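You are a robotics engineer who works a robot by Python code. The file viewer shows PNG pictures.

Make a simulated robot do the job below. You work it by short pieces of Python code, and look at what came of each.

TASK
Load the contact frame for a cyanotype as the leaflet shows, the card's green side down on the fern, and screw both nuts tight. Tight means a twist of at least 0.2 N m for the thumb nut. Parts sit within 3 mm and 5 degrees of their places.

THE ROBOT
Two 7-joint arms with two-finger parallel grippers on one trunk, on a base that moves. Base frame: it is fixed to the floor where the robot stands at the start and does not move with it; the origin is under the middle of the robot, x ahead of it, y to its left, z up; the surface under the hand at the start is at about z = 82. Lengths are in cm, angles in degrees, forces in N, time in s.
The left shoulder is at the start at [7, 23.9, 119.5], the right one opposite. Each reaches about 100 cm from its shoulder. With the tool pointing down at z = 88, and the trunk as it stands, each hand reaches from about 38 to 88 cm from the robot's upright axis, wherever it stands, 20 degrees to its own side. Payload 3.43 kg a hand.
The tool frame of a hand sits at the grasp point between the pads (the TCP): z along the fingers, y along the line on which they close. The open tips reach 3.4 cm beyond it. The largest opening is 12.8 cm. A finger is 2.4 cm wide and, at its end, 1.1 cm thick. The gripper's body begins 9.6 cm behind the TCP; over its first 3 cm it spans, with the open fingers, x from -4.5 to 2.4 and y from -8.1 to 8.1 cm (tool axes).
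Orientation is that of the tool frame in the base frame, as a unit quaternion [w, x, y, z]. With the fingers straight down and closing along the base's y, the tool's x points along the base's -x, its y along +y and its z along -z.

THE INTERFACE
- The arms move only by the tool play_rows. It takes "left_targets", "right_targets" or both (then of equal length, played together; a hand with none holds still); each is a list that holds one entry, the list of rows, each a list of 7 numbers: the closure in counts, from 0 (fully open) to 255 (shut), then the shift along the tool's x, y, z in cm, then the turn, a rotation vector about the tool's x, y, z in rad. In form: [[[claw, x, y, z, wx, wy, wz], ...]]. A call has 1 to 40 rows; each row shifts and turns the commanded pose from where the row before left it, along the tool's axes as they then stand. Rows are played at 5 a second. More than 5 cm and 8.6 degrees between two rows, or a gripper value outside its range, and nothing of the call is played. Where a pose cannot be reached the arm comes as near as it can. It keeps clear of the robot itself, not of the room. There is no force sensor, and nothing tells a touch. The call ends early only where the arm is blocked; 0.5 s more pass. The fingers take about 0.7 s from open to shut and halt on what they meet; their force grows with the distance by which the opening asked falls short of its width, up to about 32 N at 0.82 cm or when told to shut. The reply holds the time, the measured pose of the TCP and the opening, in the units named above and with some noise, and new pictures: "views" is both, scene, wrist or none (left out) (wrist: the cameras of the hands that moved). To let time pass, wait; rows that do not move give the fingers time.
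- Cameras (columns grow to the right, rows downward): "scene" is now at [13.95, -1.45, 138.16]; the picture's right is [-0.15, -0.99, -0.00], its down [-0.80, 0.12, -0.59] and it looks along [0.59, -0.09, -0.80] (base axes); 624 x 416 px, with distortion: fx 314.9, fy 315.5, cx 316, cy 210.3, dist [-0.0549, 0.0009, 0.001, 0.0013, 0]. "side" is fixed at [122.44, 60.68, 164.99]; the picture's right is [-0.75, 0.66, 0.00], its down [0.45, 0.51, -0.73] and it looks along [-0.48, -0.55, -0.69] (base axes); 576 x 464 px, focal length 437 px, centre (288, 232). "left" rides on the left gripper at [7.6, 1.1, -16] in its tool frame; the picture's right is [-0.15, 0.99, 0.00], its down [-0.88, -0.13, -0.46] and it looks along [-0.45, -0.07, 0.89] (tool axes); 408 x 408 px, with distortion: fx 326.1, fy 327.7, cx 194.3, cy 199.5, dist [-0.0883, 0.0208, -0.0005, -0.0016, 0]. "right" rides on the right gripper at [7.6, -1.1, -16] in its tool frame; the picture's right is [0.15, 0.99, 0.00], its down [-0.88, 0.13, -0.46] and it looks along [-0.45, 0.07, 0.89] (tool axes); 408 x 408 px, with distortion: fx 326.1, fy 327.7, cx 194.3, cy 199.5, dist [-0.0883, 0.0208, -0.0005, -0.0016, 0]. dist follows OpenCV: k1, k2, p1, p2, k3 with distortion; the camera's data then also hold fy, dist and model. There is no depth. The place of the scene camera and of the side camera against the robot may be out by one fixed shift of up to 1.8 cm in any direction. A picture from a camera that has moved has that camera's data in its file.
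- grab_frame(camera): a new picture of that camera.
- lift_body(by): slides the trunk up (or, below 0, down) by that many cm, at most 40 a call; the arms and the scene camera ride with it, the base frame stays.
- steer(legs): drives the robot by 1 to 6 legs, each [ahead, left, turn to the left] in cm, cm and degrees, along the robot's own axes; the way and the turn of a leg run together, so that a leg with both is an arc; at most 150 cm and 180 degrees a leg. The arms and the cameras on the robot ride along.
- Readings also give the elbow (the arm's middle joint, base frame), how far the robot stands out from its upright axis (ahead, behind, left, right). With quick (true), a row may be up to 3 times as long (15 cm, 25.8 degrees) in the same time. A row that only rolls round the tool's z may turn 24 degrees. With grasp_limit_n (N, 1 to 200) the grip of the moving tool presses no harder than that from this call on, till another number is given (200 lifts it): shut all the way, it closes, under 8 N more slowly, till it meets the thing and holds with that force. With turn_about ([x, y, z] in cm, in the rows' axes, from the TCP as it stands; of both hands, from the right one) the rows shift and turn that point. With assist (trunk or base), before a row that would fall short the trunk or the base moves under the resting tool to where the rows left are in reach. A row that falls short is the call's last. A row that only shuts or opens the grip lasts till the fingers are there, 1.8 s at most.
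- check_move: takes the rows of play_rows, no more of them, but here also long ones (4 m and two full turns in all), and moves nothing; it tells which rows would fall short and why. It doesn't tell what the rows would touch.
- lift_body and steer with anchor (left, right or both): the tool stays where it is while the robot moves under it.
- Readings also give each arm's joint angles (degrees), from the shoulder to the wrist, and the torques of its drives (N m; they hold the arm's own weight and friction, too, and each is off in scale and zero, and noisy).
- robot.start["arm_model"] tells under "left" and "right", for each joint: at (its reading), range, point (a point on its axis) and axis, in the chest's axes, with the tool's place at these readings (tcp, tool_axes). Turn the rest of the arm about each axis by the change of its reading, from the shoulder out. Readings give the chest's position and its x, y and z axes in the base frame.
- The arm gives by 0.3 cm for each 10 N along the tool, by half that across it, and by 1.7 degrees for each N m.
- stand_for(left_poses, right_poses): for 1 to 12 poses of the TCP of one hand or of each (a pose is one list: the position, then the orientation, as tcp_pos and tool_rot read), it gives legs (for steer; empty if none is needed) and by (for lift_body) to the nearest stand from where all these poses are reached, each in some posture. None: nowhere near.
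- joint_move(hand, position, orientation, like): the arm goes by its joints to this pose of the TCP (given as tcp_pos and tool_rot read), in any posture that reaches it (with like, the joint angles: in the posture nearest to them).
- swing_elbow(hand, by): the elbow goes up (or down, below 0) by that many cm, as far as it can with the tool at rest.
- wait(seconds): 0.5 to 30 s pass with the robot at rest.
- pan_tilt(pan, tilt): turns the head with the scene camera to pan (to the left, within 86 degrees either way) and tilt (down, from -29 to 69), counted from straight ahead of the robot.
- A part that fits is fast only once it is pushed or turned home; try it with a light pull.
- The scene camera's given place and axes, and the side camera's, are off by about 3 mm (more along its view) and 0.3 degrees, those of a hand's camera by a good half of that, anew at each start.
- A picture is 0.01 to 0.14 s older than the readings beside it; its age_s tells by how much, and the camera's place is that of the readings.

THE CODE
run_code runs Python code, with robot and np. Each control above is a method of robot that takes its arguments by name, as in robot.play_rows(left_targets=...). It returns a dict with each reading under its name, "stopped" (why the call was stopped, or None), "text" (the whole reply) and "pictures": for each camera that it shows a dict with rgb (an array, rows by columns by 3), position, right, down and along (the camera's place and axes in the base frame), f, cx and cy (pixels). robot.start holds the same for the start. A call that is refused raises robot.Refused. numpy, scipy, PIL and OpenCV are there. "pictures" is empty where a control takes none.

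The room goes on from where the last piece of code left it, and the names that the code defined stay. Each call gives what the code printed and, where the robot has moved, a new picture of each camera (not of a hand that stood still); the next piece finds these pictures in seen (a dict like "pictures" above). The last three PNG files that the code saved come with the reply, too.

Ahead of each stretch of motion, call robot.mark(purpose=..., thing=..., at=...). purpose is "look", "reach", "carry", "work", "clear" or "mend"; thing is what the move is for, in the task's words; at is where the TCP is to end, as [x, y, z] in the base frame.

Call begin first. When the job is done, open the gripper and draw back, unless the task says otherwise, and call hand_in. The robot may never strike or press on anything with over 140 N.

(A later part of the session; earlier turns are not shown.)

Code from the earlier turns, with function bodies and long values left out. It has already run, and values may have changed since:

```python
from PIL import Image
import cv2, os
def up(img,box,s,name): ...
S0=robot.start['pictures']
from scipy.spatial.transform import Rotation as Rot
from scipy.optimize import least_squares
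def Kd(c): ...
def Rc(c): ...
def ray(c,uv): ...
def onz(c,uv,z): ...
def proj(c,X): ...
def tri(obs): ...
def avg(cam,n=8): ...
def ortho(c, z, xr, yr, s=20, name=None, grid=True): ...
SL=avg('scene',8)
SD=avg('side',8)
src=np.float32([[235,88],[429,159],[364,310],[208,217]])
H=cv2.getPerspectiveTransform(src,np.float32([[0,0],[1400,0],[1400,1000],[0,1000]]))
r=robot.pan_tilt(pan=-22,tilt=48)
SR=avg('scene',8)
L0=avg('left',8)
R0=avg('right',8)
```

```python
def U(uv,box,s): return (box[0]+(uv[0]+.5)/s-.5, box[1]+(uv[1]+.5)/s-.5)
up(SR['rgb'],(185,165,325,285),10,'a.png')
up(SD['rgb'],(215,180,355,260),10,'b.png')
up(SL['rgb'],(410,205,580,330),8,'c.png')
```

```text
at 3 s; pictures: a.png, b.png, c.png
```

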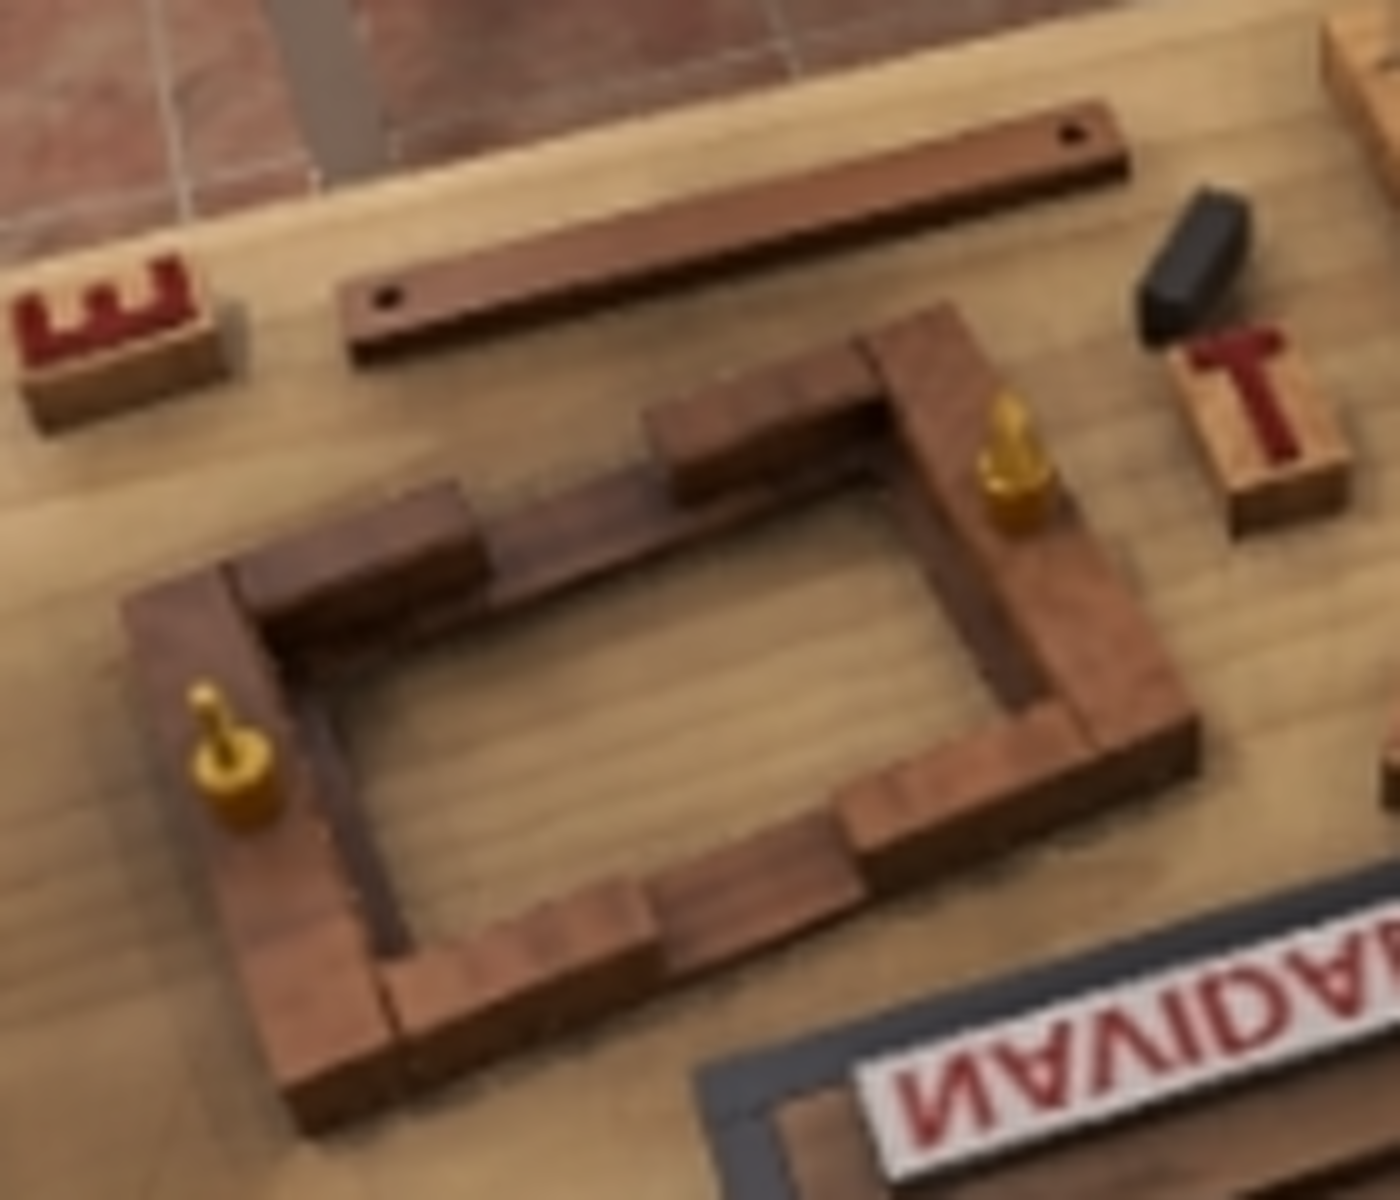

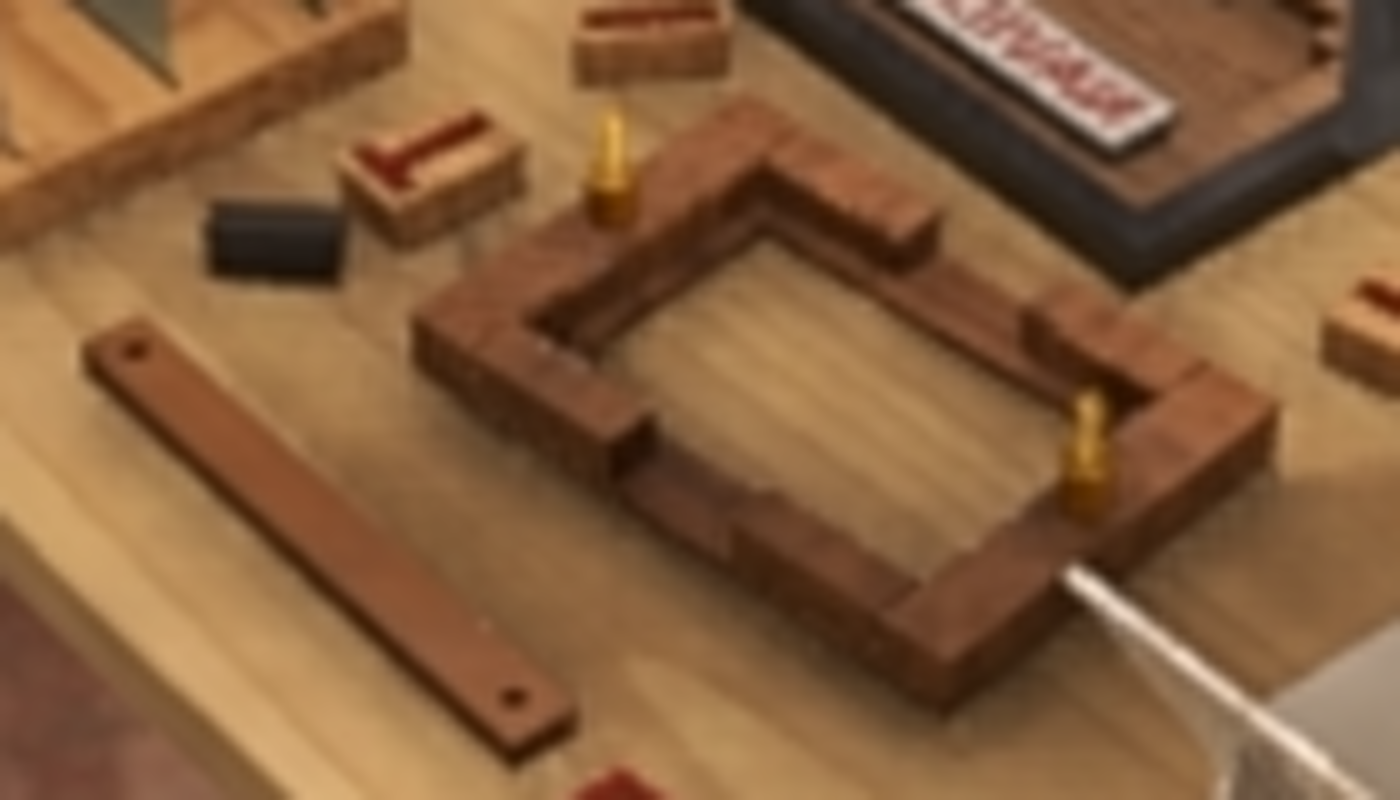

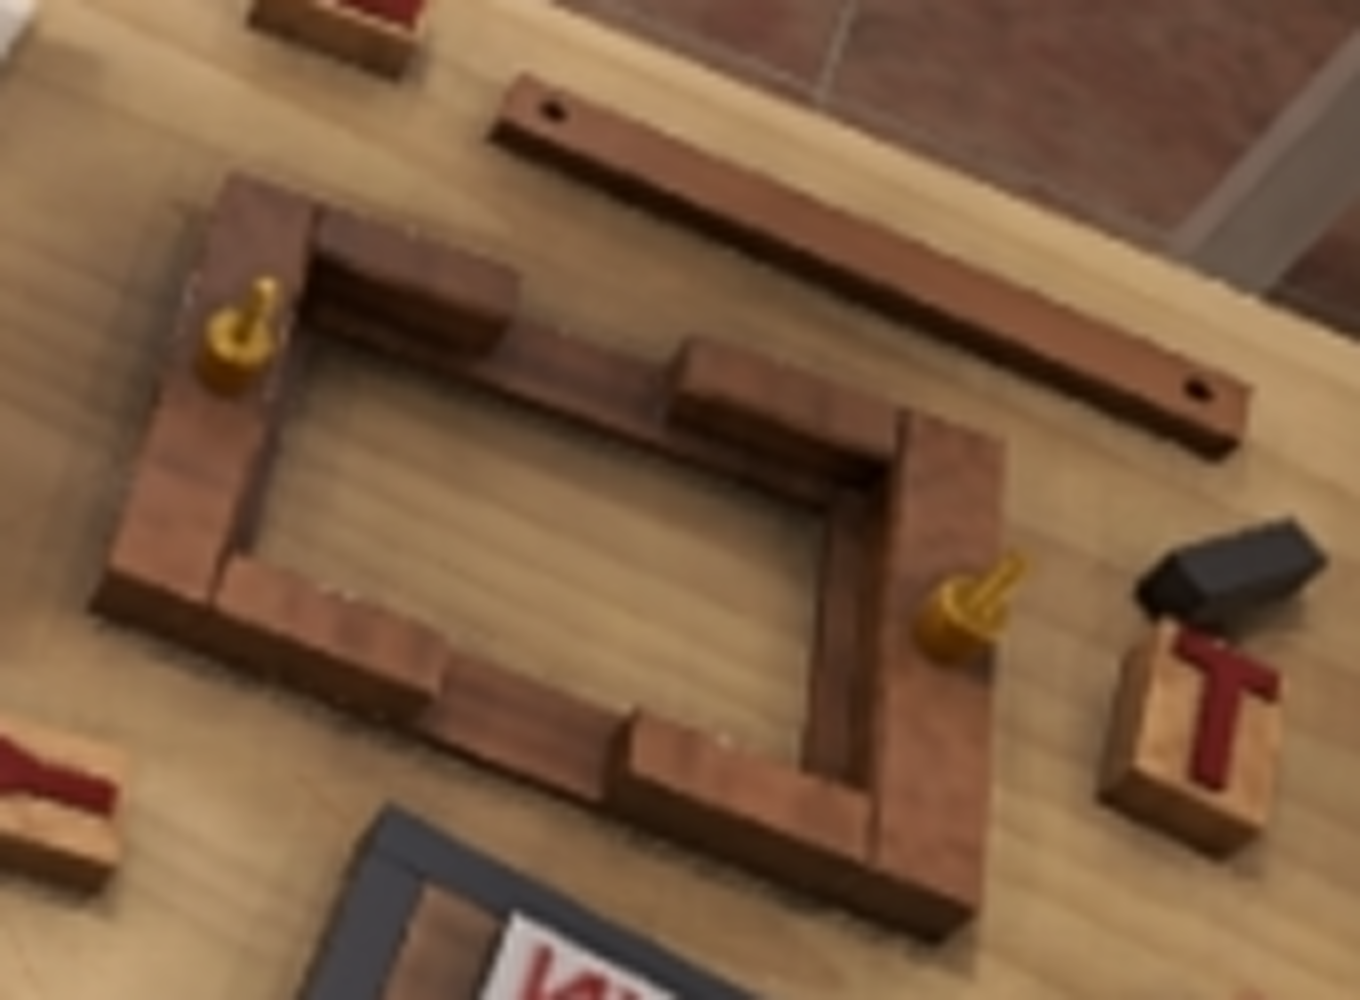

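```python
up(SR['rgb'],(310,125,420,220),12,'a.png')
up(SD['rgb'],(175,130,265,212),14,'b.png')
up(R0['rgb'],(65,135,225,285),8,'c.png')
```

```text
at 3 s; pictures: a.png, b.png, c.png
```

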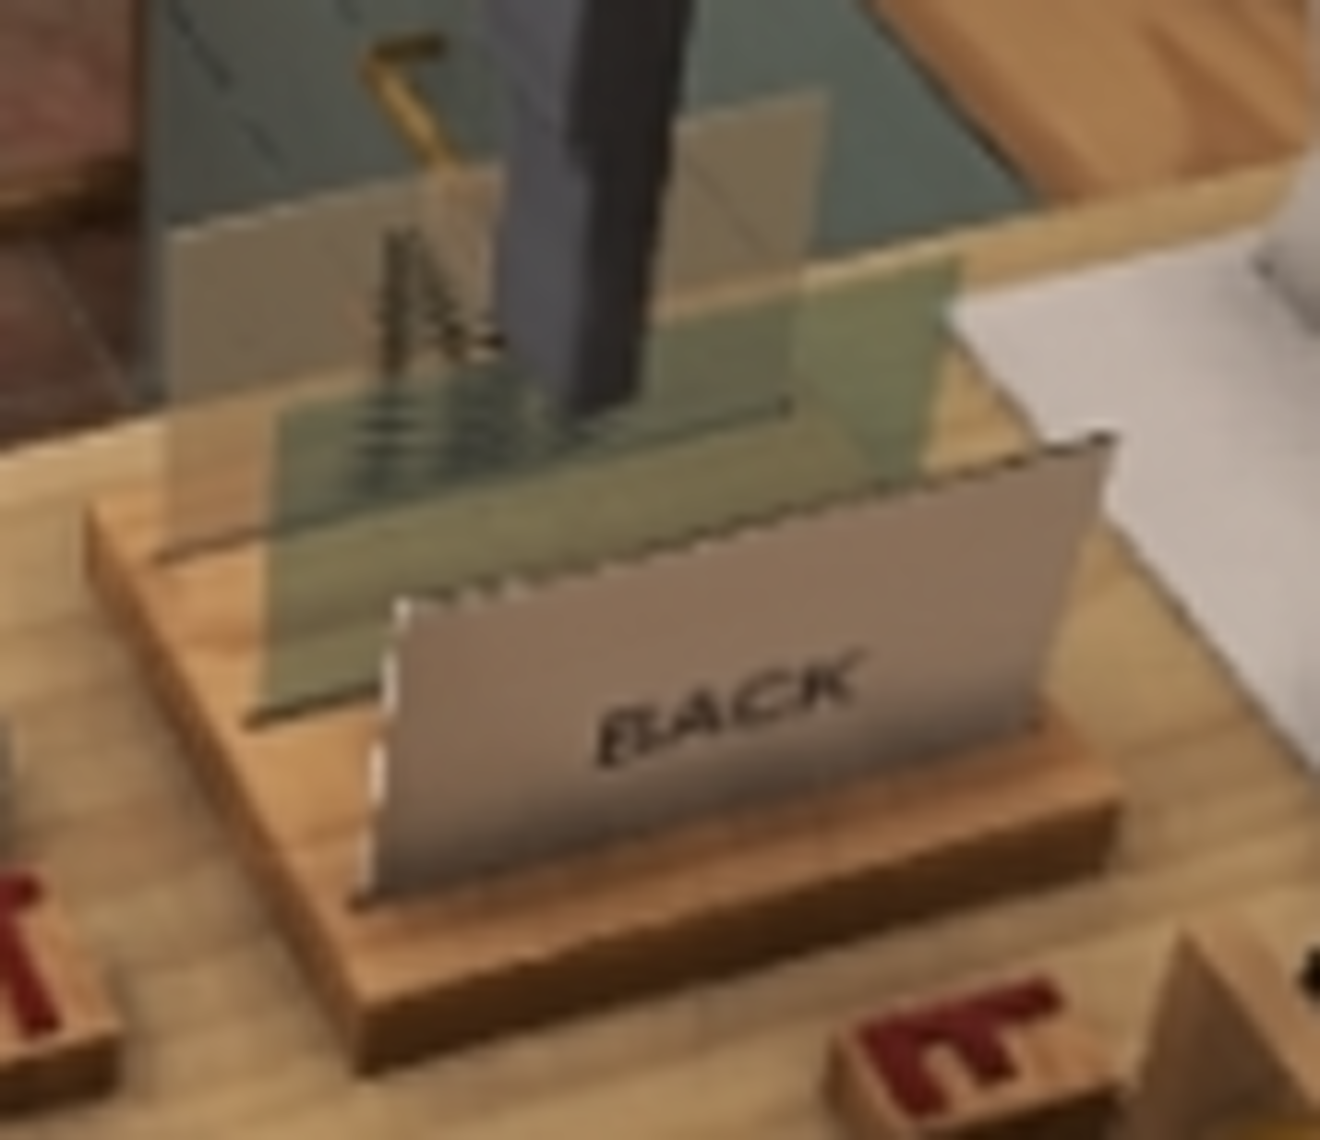

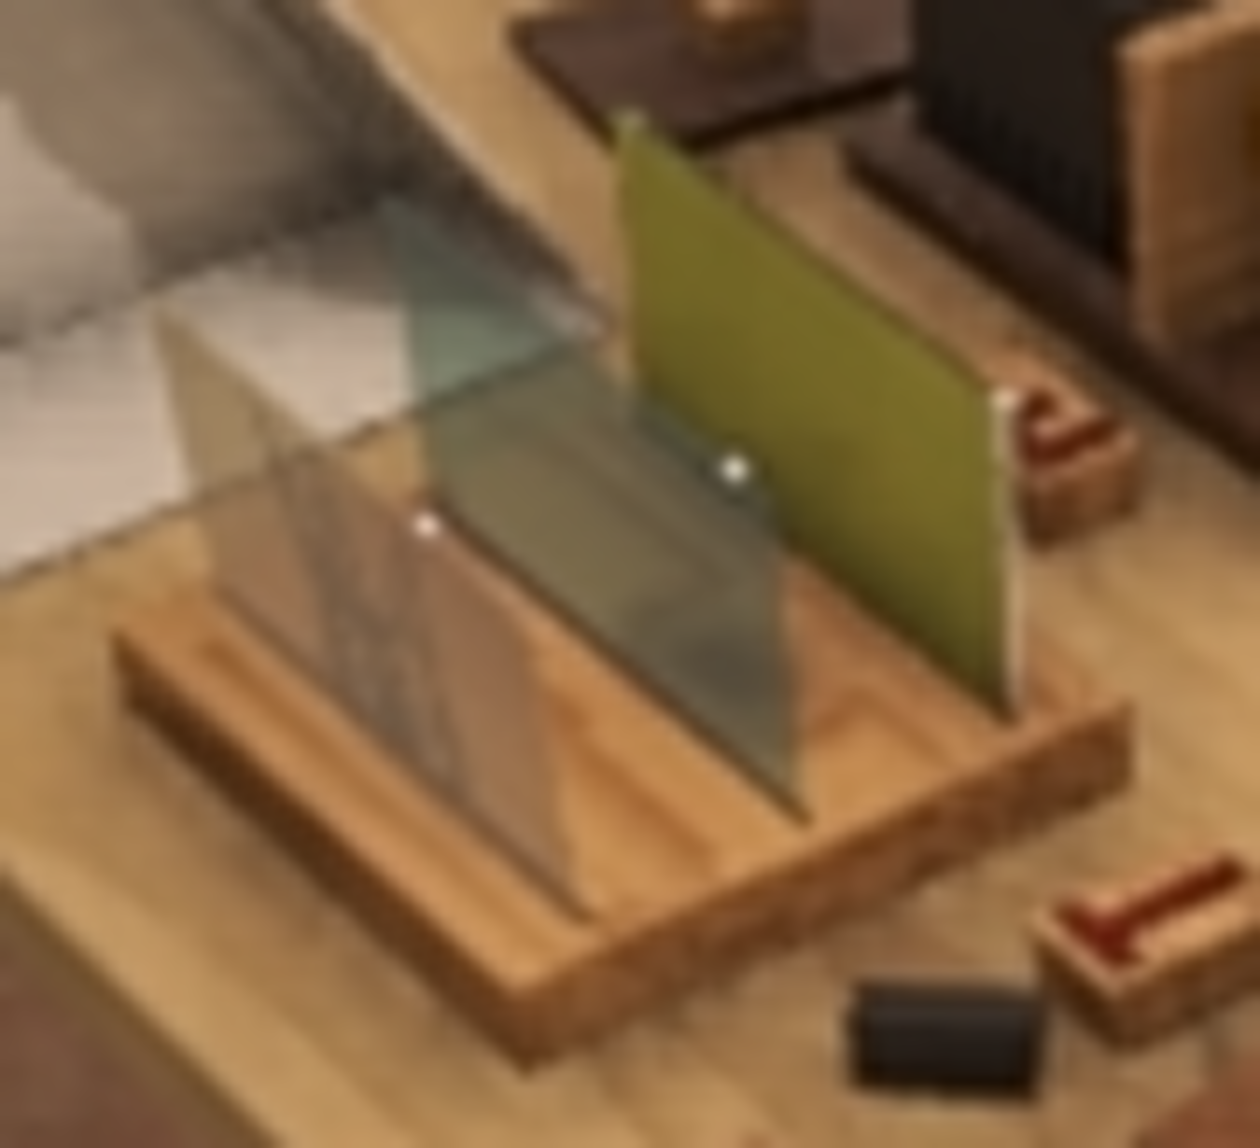

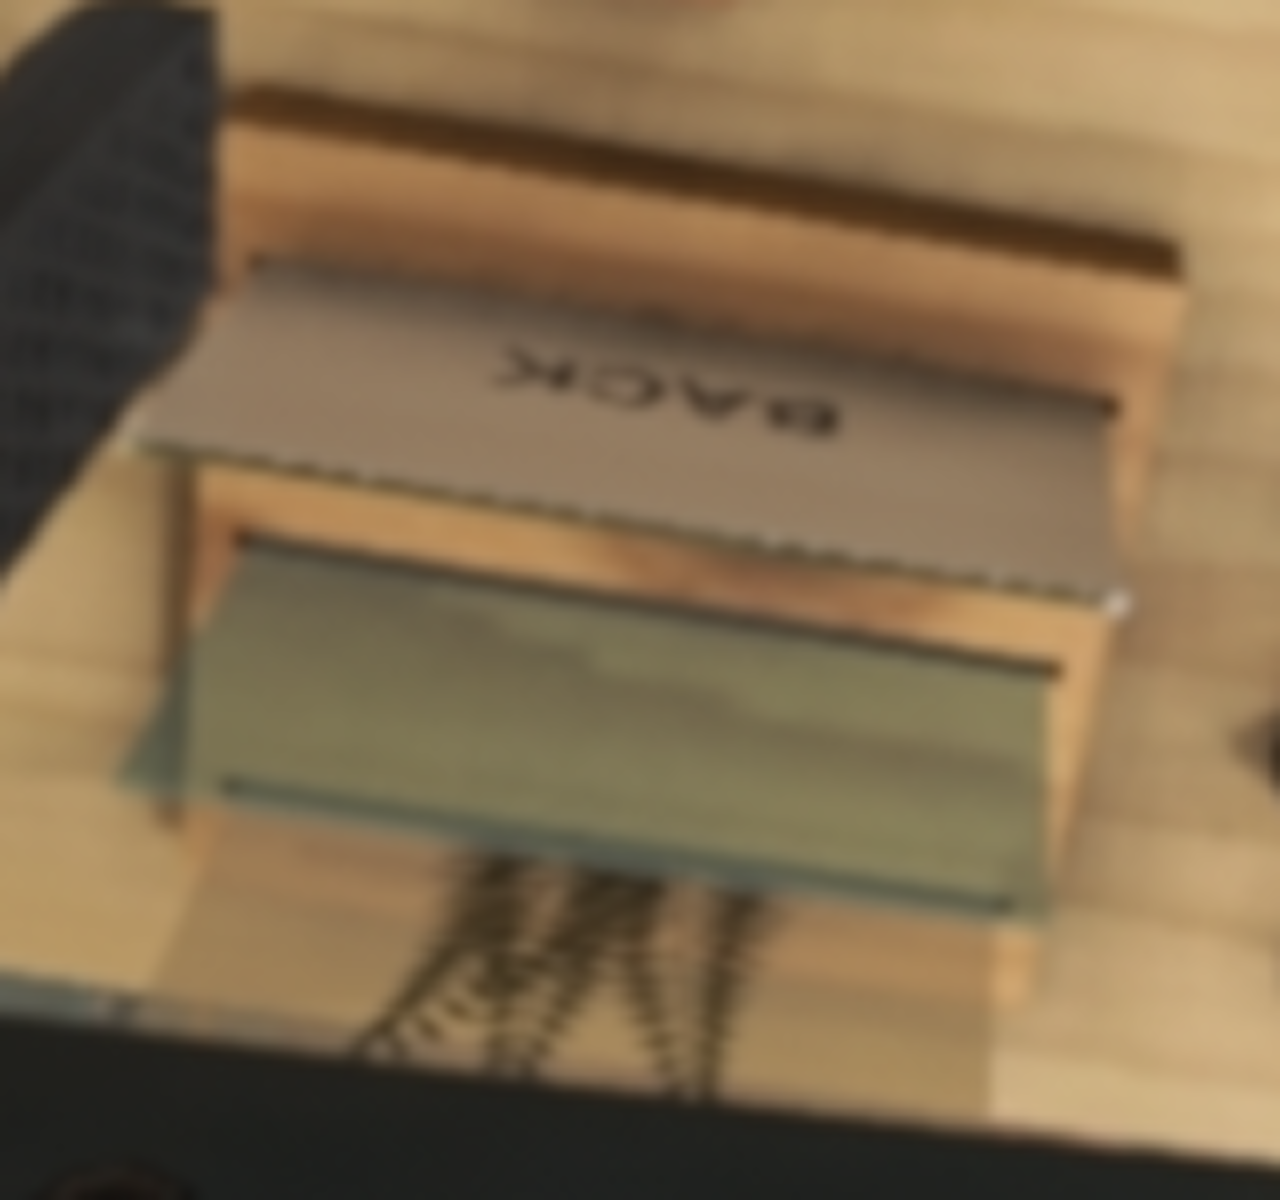

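```python
PICS={'SR':(SR,'scene'),'SL':(SL,'scene'),'S0':(S0['scene'],'scene'),'SD':(SD,'side'),'L0':(L0,'left'),'R0':(R0,'right')}
OBS=[]
def add(pic,box,s,d,sig=0.4):
    for k,uv in d.items(): OBS.append((pic,k,U(uv,box,s),sig))
add('SR',(185,165),10,dict(hL=(388,297),hR=(1073,134),oFL=(120,602),oFR=(950,297),oNR=(1203,710),oNL=(281,1090),bNL=(303,1143),bNR=(1200,775),tL=(204,692),tR=(1011,398),cL=(233,762),cR=(1016,466),chFL=(692,1070),iFL=(256,622),iFR=(889,378),TNL=(1226,494),TNR=(1353,457)))
add('SD',(215,180),10,dict(hL=(514,697),hR=(135,349),oFL=(948,660),oFR=(412,316),oNR=(745,93),oNL=(1281,404),tL=(1091,397),tR=(612,115),cL=(1088,462),cR=(611,180),iFR=(524,322),iNR=(765,157),TNL=(526,143)))
add('SL',(410,205),8,dict(hL=(553,109),hR=(1199,389),oFL=(232,171),oFR=(1006,441),oNR=(977,908),oNL=(108,567),bNL=(88,608),bNR=(938,945),tL=(265,288),tR=(1017,560),cL=(241,338),cR=(974,608),chFL=(391,802),iFL=(312,250),iFR=(895,458)))
add('L0',(0,0),6,dict(hR=(63,1105),hL=(736,1032),oFL=(970,650),oFR=(132,866),iFL=(826,592),iFR=(200,762),iNL=(672,98),iNR=(5,303),cL=(800,339),tL=(778,346),lbF=(1153,289)))
add('R0',(0,60),3.5,dict(hR=(829,694),oNR=(1028,316),oFR=(973,614),chFR=(895,162),chFL=(1355,260)),0.6)
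add('SR',(310,125),12,dict(cardL=(403,604),cardR=(1116,437),glL=(277,408),glR=(963,252),feL=(165,236),feR=(832,90),rkNL=(358,1010),rkNR=(1124,800),rkFL=(88,497),rkbNL=(360,1080),slCL=(350,905),slGL=(246,722),slFL=(152,559),slFR=(793,408)))
add('SD',(175,130),14,dict(cardL=(1003,398),cardR=(622,115),glL=(775,500),glR=(385,197),feL=(525,615),feR=(152,303),rkNL=(1133,703),rkFL=(520,995),rkFR=(110,632),slCL=(1015,722),slGL=(808,822),slFL=(595,921)),0.5)
add('R0',(65,135),8,dict(cardL=(1118,603),cardR=(125,443),glL=(1053,921),glR=(117,780),rkNL=(1190,283),rkbNL=(1180,240),rkFL=(1025,1005),slCL=(1120,407),slGL=(1065,670),slFL=(1013,907),slFR=(220,787),slGR=(233,541),slCR=(247,262)))
add('SR',(150,90),3.3,dict(chFR=(634,513),lbF=(102,565),slCR=(819,316)),0.7)
add('S0',(230,100),5,dict(hL=(273,252),hR=(622,225),oFL=(128,377),oFR=(548,299),oNR=(641,523),oNL=(173,621),cardL=(893,251),cardR=(1226,228),feL=(819,70),feR=(1121,55),chFL=(367,648),chFR=(823,603),nut1=(301,973),rkNL=(836,420),rkNR=(1193,383)),0.6)
add('SD',(170,120),5,dict(chFL=(795,417),chFR=(586,277),nut1=(996,375)),0.8)
CAMS=['scene','side','left','right']
CAL={k:np.zeros(6) for k in CAMS}; CAL['shift']=np.zeros(3)
def cor(c,kind,cal=None):
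    cal=cal or CAL
    p=cal[kind]; R=Rc(c); d=dict(c)
    pos=np.array(c['position'])+R.T@p[:3]
    if kind in('scene','side'): pos=pos+cal['shift']
    R2=Rot.from_rotvec(p[3:]).as_matrix()@R
    d['position']=pos; d['right'],d['down'],d['along']=R2
    return d
def bundle(verbose=True,extra=None):
    global CAL,PT
    names=sorted({o[1] for o in OBS if len({p[0] for p in OBS if p[1]==o[1]})>=2})
    X0=[]
    for n in names:
        ob=[(cor(*PICS[o[0]]),o[2]) for o in OBS if o[1]==n]
        X0.append(tri(ob)[0])
    ob=[o for o in OBS if o[1] in names]
    def unpack(x):
        cal={k:x[6*i:6*i+6] for i,k in enumerate(CAMS)}; cal['shift']=x[24:27]
        return cal,dict(zip(names,x[27:].reshape(-1,3)))
    def f(x,split=False):
        cal,pt=unpack(x); res=[]
        out={}
        for pn,(c,kind) in PICS.items():
            oo=[o for o in ob if o[0]==pn]
            if not oo: continue
            e=proj(cor(c,kind,cal),[pt[o[1]] for o in oo])-np.array([o[2] for o in oo])
            out[pn]=(oo,e)
            res.append((e/np.array([o[3] for o in oo])[:,None]).ravel())
        if split: return out
        for k in CAMS:
            s=1 if k in('scene','side') else 0.55
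            res.append(cal[k][:3]/(np.array([.2,.2,.35])*s)); res.append(cal[k][3:]/np.radians(.2*s))
        res.append(cal['shift']/1.0)
        if extra: res.append(extra(pt))
        return np.concatenate(res)
    x0=np.r_[np.concatenate([CAL[k] for k in CAMS]),CAL['shift'],np.ravel(X0)]
    s=least_squares(f,x0,loss='soft_l1',f_scale=2,x_scale='jac')
    CAL,PT=unpack(s.x)
    if verbose:
        for k in CAMS: print(k,CAL[k][:3].round(2),np.degrees(CAL[k][3:]).round(2))
        print('shift',CAL['shift'].round(2))
        for pn,(oo,e) in f(s.x,True).items():
            print(pn,'rms',np.sqrt((e**2).mean()).round(2),[(o[1],ee.round(1).tolist()) for o,ee in zip(oo,e) if abs(ee).max()>0.9])
        for n in names: print(n,PT[n].round(2))
np.set_printoptions(suppress=True,linewidth=160)
def flat(pt):
    z=np.array([pt[k][2] for k in ['oFL','oFR','oNL','oNR','iFL','iFR','iNR']])
    return np.r_[(z-z.mean())/0.03,(pt['hL'][2]-pt['hR'][2])/.02,(pt['cardL'][2]-pt['cardR'][2])/.03,(pt['bNL'][2]-pt['rkbNL'][2])/.05,(pt['tL'][2]-pt['tR'][2])/.03]
bundle(extra=flat)
```

```text
scene [0.04 0.01 0.03] [ 0.17 -0.13 -0.04]
side [ 0.1   0.03 -0.25] [ 0.08 -0.2  -0.05]
left [-0.02 -0.01  0.02] [-0.01  0.01  0.05]
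right [ 0.03  0.01 -0.02] [ 0.01 -0.   -0.08]
shift [ 0.35 -1.03 -0.06]
SR rms 0.32 [('iFR', [-0.7, 1.0]), ('slCR', [-1.6, -0.6])]
SL rms 0.18 []
S0 rms 0.32 []
SD rms 0.26 []
L0 rms 0.18 []
R0 rms 0.22 []
TNL [ 59.4  -20.75  84.01]
bNL [51.63  2.4  82.12]
bNR [ 52.3  -17.38  83.84]
cL [58.5   1.71 86.1 ]
cR [ 60.2  -16.04  86.  ]
cardL [ 59.95 -29.52  92.5 ]
cardR [ 59.37 -44.42  92.49]
chFL [49.02 -5.39 84.27]
chFR [ 48.37 -24.38  84.02]
feL [ 71.85 -29.84  92.59]
feR [ 71.29 -44.89  92.52]
glL [ 65.77 -29.64  92.66]
glR [ 65.32 -44.63  92.59]
hL [73.84 -3.89 83.21]
hR [ 73.15 -21.68  83.21]
iFL [63.65  0.84 84.5 ]
iFR [ 65.07 -14.21  84.51]
iNR [ 55.04 -14.99  84.51]
lbF [58.77  8.72 81.91]
nut1 [36.14 -1.2  83.24]
oFL [65.33  3.63 84.5 ]
oFR [ 67.14 -16.61  84.52]
oNL [51.41  2.36 84.5 ]
oNR [ 53.31 -17.85  84.5 ]
rkFL [ 73.8  -28.95  84.36]
rkNL [ 57.93 -28.26  84.16]
rkNR [ 56.33 -44.32  85.53]
rkbNL [ 57.9  -28.37  82.11]
slCL [ 60.35 -29.17  84.44]
slCR [ 59.83 -44.84  84.28]
slFL [ 71.34 -29.54  84.48]
slFR [ 71.19 -45.36  83.94]
slGL [ 65.87 -29.34  84.46]
tL [58.51  1.68 88.34]
tR [ 60.09 -15.97  88.34]
at 3 s; pictures: none, as the robot has not moved
```

```python
C={k:cor(*v) for k,v in PICS.items()}
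def T(**kw):
    X,e=tri([(C[k],v) for k,v in kw.items()]); return X.round(1),[a.tolist() for a in e]
print('leaflet top right',T(SL=(428.5,159),SD=(366,163),S0=(198.5,123),SR=(123.5,184)))
print('leaflet top left',T(SL=(235,88),SD=(540,269)))
print('leaflet bottom right',T(SL=(364,310),S0=(231,288),SR=(186,351)))
print('small stand top right',T(SD=(322,237.3),S0=(211.5,131),SR=(140.5,189)))
print('leaflet2 bottom left',T(SR=(423,192.5),SD=(217.5,153.5),S0=(493,181)))
print('leaflet2 top left',T(SD=(164,92),S0=(502,51),SR=(420,70)))
print('leaflet2 top right',T(SD=(108,50),SR=(552,50)))
print('chimney',T(SD=(257.5,101),SR=(463.5,191),S0=(537,188)))
ortho(C['SD'],82.7,(62,82),(34,62),45,'a.png')
ortho(C['SD'],82.7,(36,58),(-68,-46),45,'b.png')
ortho(C['SR'],82.7,(36,58),(-68,-46),45,'c.png')
```

```text
leaflet top right (array([ 54.5,   9. , 108.4]), [[-1.5, 0.9], [-2.0, -1.0], [-1.1, -0.0], [-0.8, 0.6]])
leaflet top left (array([ 56.7,  50.6, 108.2]), [[-2.7, -1.1], [-3.7, 0.4]])
leaflet bottom right (array([37.8,  8.9, 86. ]), [[-0.6, 2.2], [-0.6, -0.4], [-0.3, -1.9]])
small stand top right (array([69. , 11.1, 95.3]), [[0.3, 0.1], [-0.9, 0.2], [1.2, -0.6]])
leaflet2 bottom left (array([ 56.5, -51.5,  82.3]), [[1.0, -0.2], [-0.7, -1.0], [-2.6, 1.2]])
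leaflet2 top left (array([ 70.8, -51.6, 107.8]), [[1.4, 2.8], [8.3, -3.4], [-4.5, 0.3]])
leaflet2 top right (array([ 68.8, -93.3, 108.2]), [[-0.1, -0.2], [-0.2, 0.3]])
chimney (array([ 42.2, -45.5,  98.3]), [[0.8, 1.2], [0.4, -0.5], [1.8, -1.4]])
at 3 s; pictures: a.png, b.png, c.png
```

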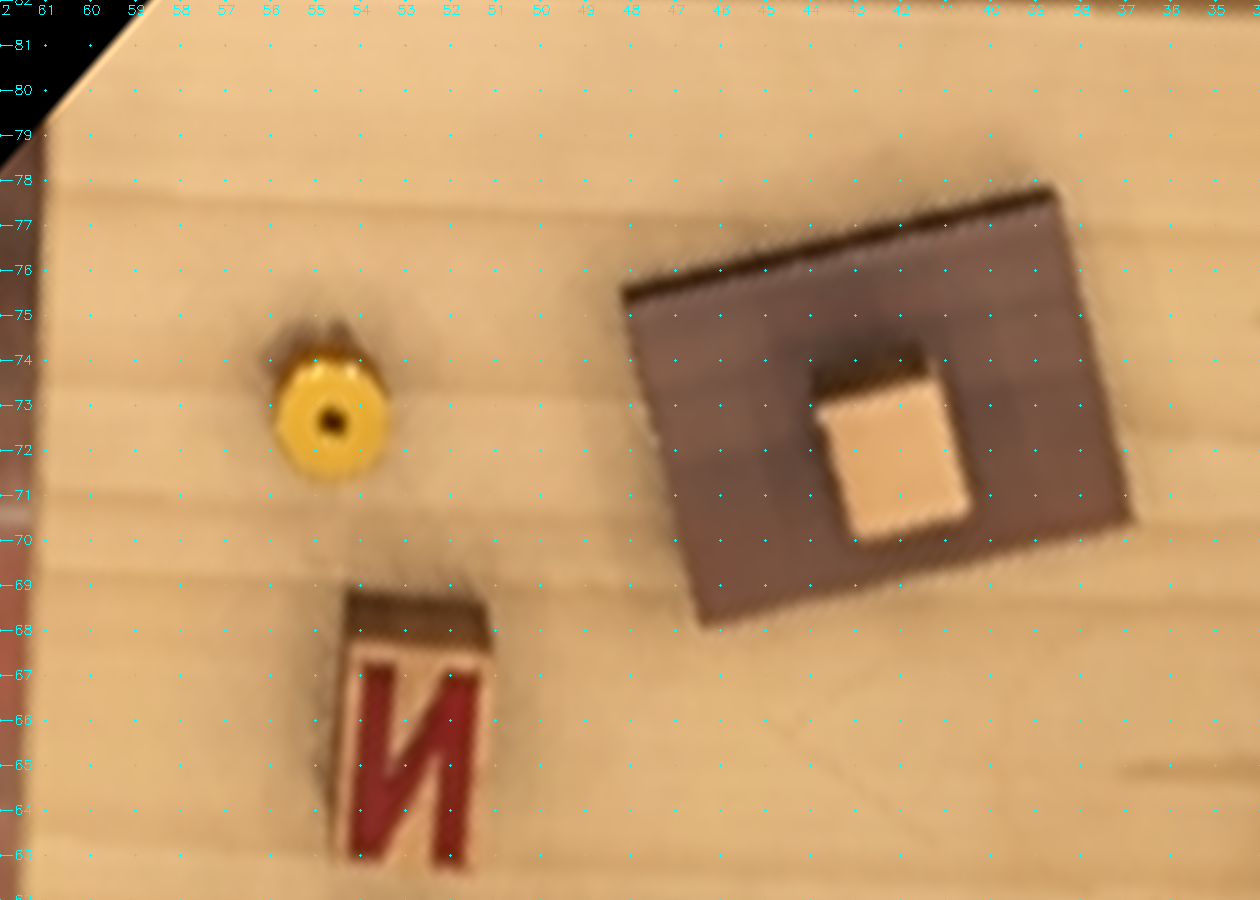

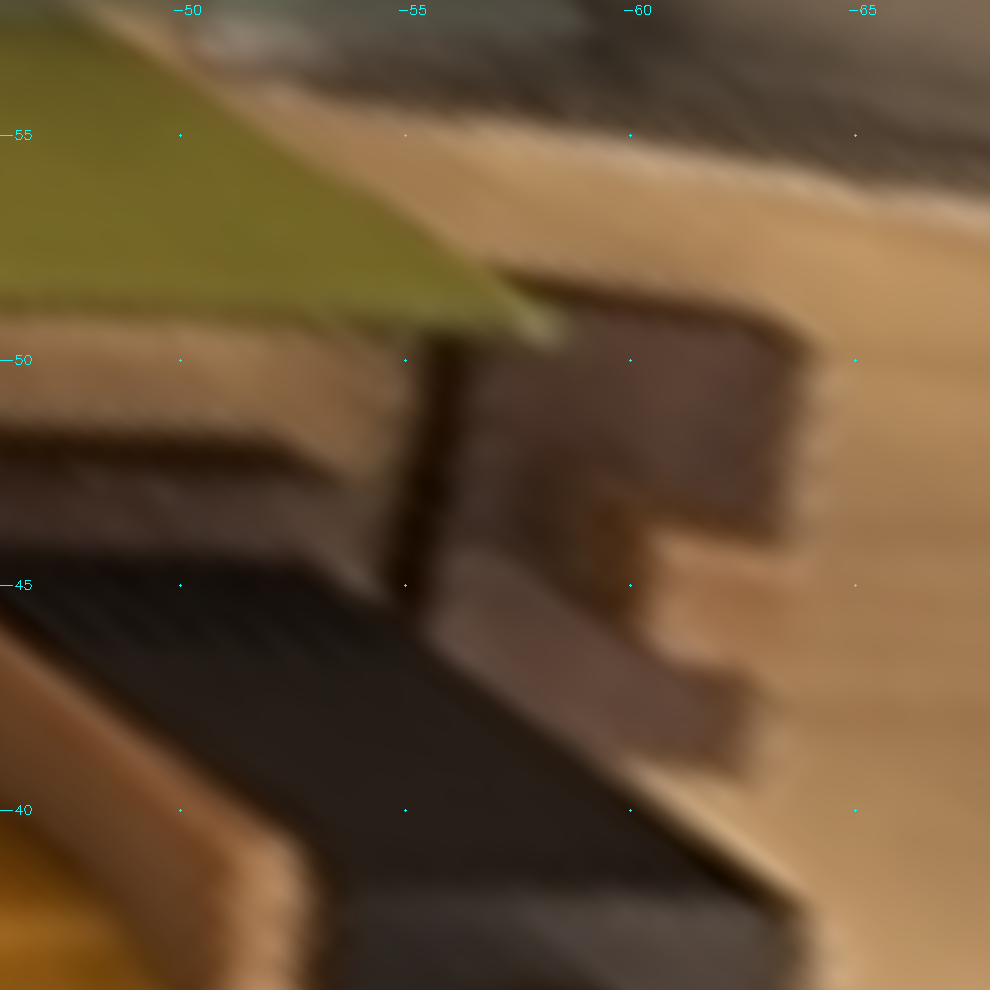

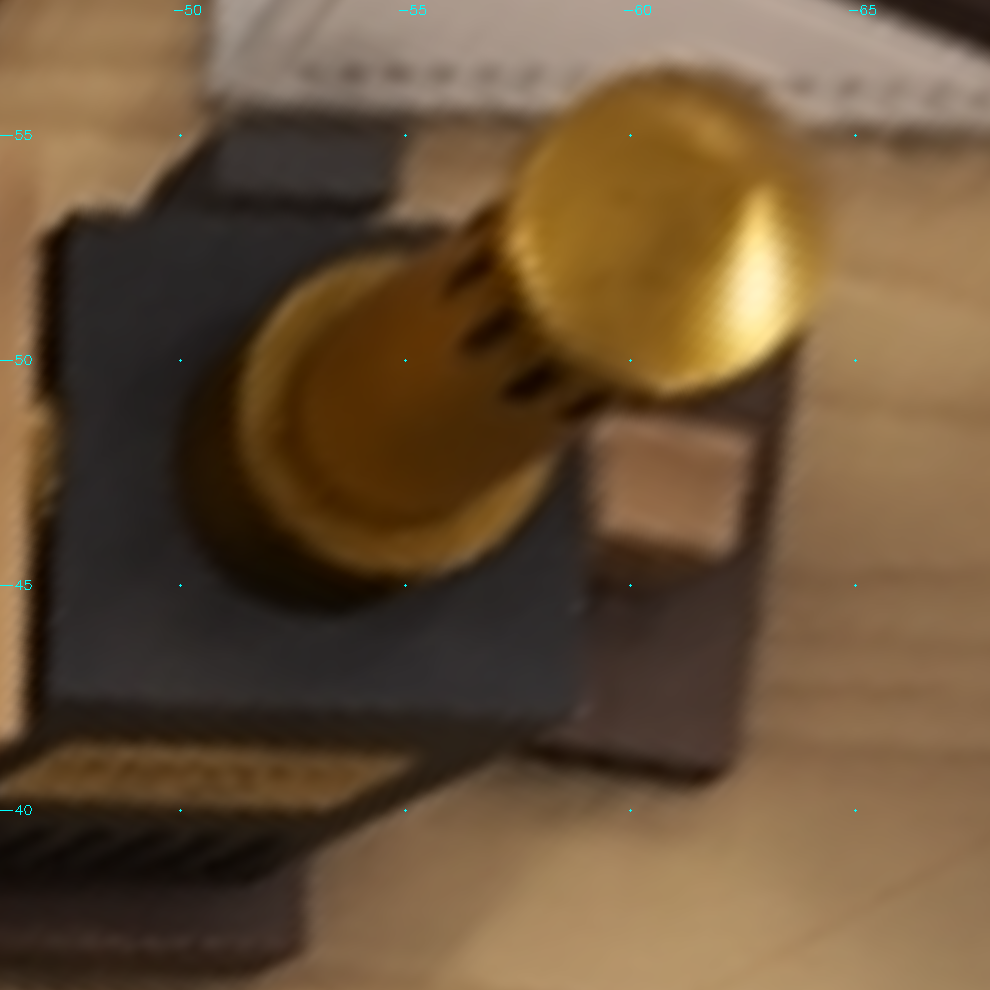

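```python
from scipy.ndimage import map_coordinates, gaussian_filter
def Rz(a): return Rot.from_euler('z',a,degrees=True).as_matrix()
def overlay(c,segs,box,s,name=None,pts=None,gain=1.0):
    x0,y0,x1,y1=box
    im=cv2.resize(c['rgb'][y0:y1,x0:x1],None,fx=s,fy=s,interpolation=cv2.INTER_CUBIC)
    if gain!=1: im=(255*(im/255.)**(1/gain)).astype(np.uint8)
    im=np.ascontiguousarray(im)
    for sg in segs:
        a,b=np.array(sg[0],float),np.array(sg[1],float); col=sg[2] if len(sg)>2 else (0,255,255)
        uv=(proj(c,np.linspace(a,b,8))-[x0,y0]+.5)*s-.5
        cv2.polylines(im,[np.round(uv*8).astype(np.int32)],False,col,1,cv2.LINE_AA,3)
    if pts is not None:
        for p in (proj(c,pts)-[x0,y0]+.5)*s-.5: cv2.drawMarker(im,tuple(int(round(v)) for v in p),(255,0,255),cv2.MARKER_CROSS,12,1)
    if name: Image.fromarray(im).save(name)
    return im
FP=dict(x=59.3,y=-7.12,yaw=5.2,ow=6.97,ol=10.17,iw=5.15,il=7.65,zt=84.5,zl=82.75,zn=82.75,nw=2.25,ww=4.2,wl=6.7,z0=82.08)
def FW(p,F=None):
    F=F or FP
    p=np.array(p,float); q=p@Rz(F['yaw']).T; return q+np.array([F['x'],F['y'],0])
def rect(w,l,z): 
    P=[(w,l,z),(-w,l,z),(-w,-l,z),(w,-l,z)]; return [(P[i],P[(i+1)%4]) for i in range(4)]
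def fsegs(F=None):
    F=F or FP; S=[]
    S+=[(a,b,(0,255,255)) for a,b in rect(F['ow'],F['ol'],F['zt'])+rect(F['iw'],F['il'],F['zt'])]
    S+=[(a,b,(0,255,0)) for a,b in rect(F['ww'],F['wl'],F['zl'])]
    for sx in(1,-1):
        for sy in(1,-1):
            S.append(((sx*F['iw'],sy*F['nw'],F['zt']),(sx*F['ow'],sy*F['nw'],F['zt']),(255,255,0)))
            S.append(((sx*F['iw'],sy*F['nw'],F['zn']),(sx*F['ow'],sy*F['nw'],F['zn']),(255,0,255)))
        S.append(((sx*F['ow'],F['nw'],F['zn']),(sx*F['ow'],-F['nw'],F['zn']),(255,0,255)))
    return [(FW(a,F),FW(b,F),c) for a,b,c in S]
overlay(C['SR'],fsegs(),(185,185,325,285),10,'a.png',gain=1.4)
overlay(C['SD'],fsegs(),(245,180,355,260),12,'b.png',gain=1.4)
overlay(C['L0'],fsegs(),(0,0,180,160),7,'c.png',gain=1.4);
```

```text
at 3 s; pictures: a.png, b.png, c.png
```

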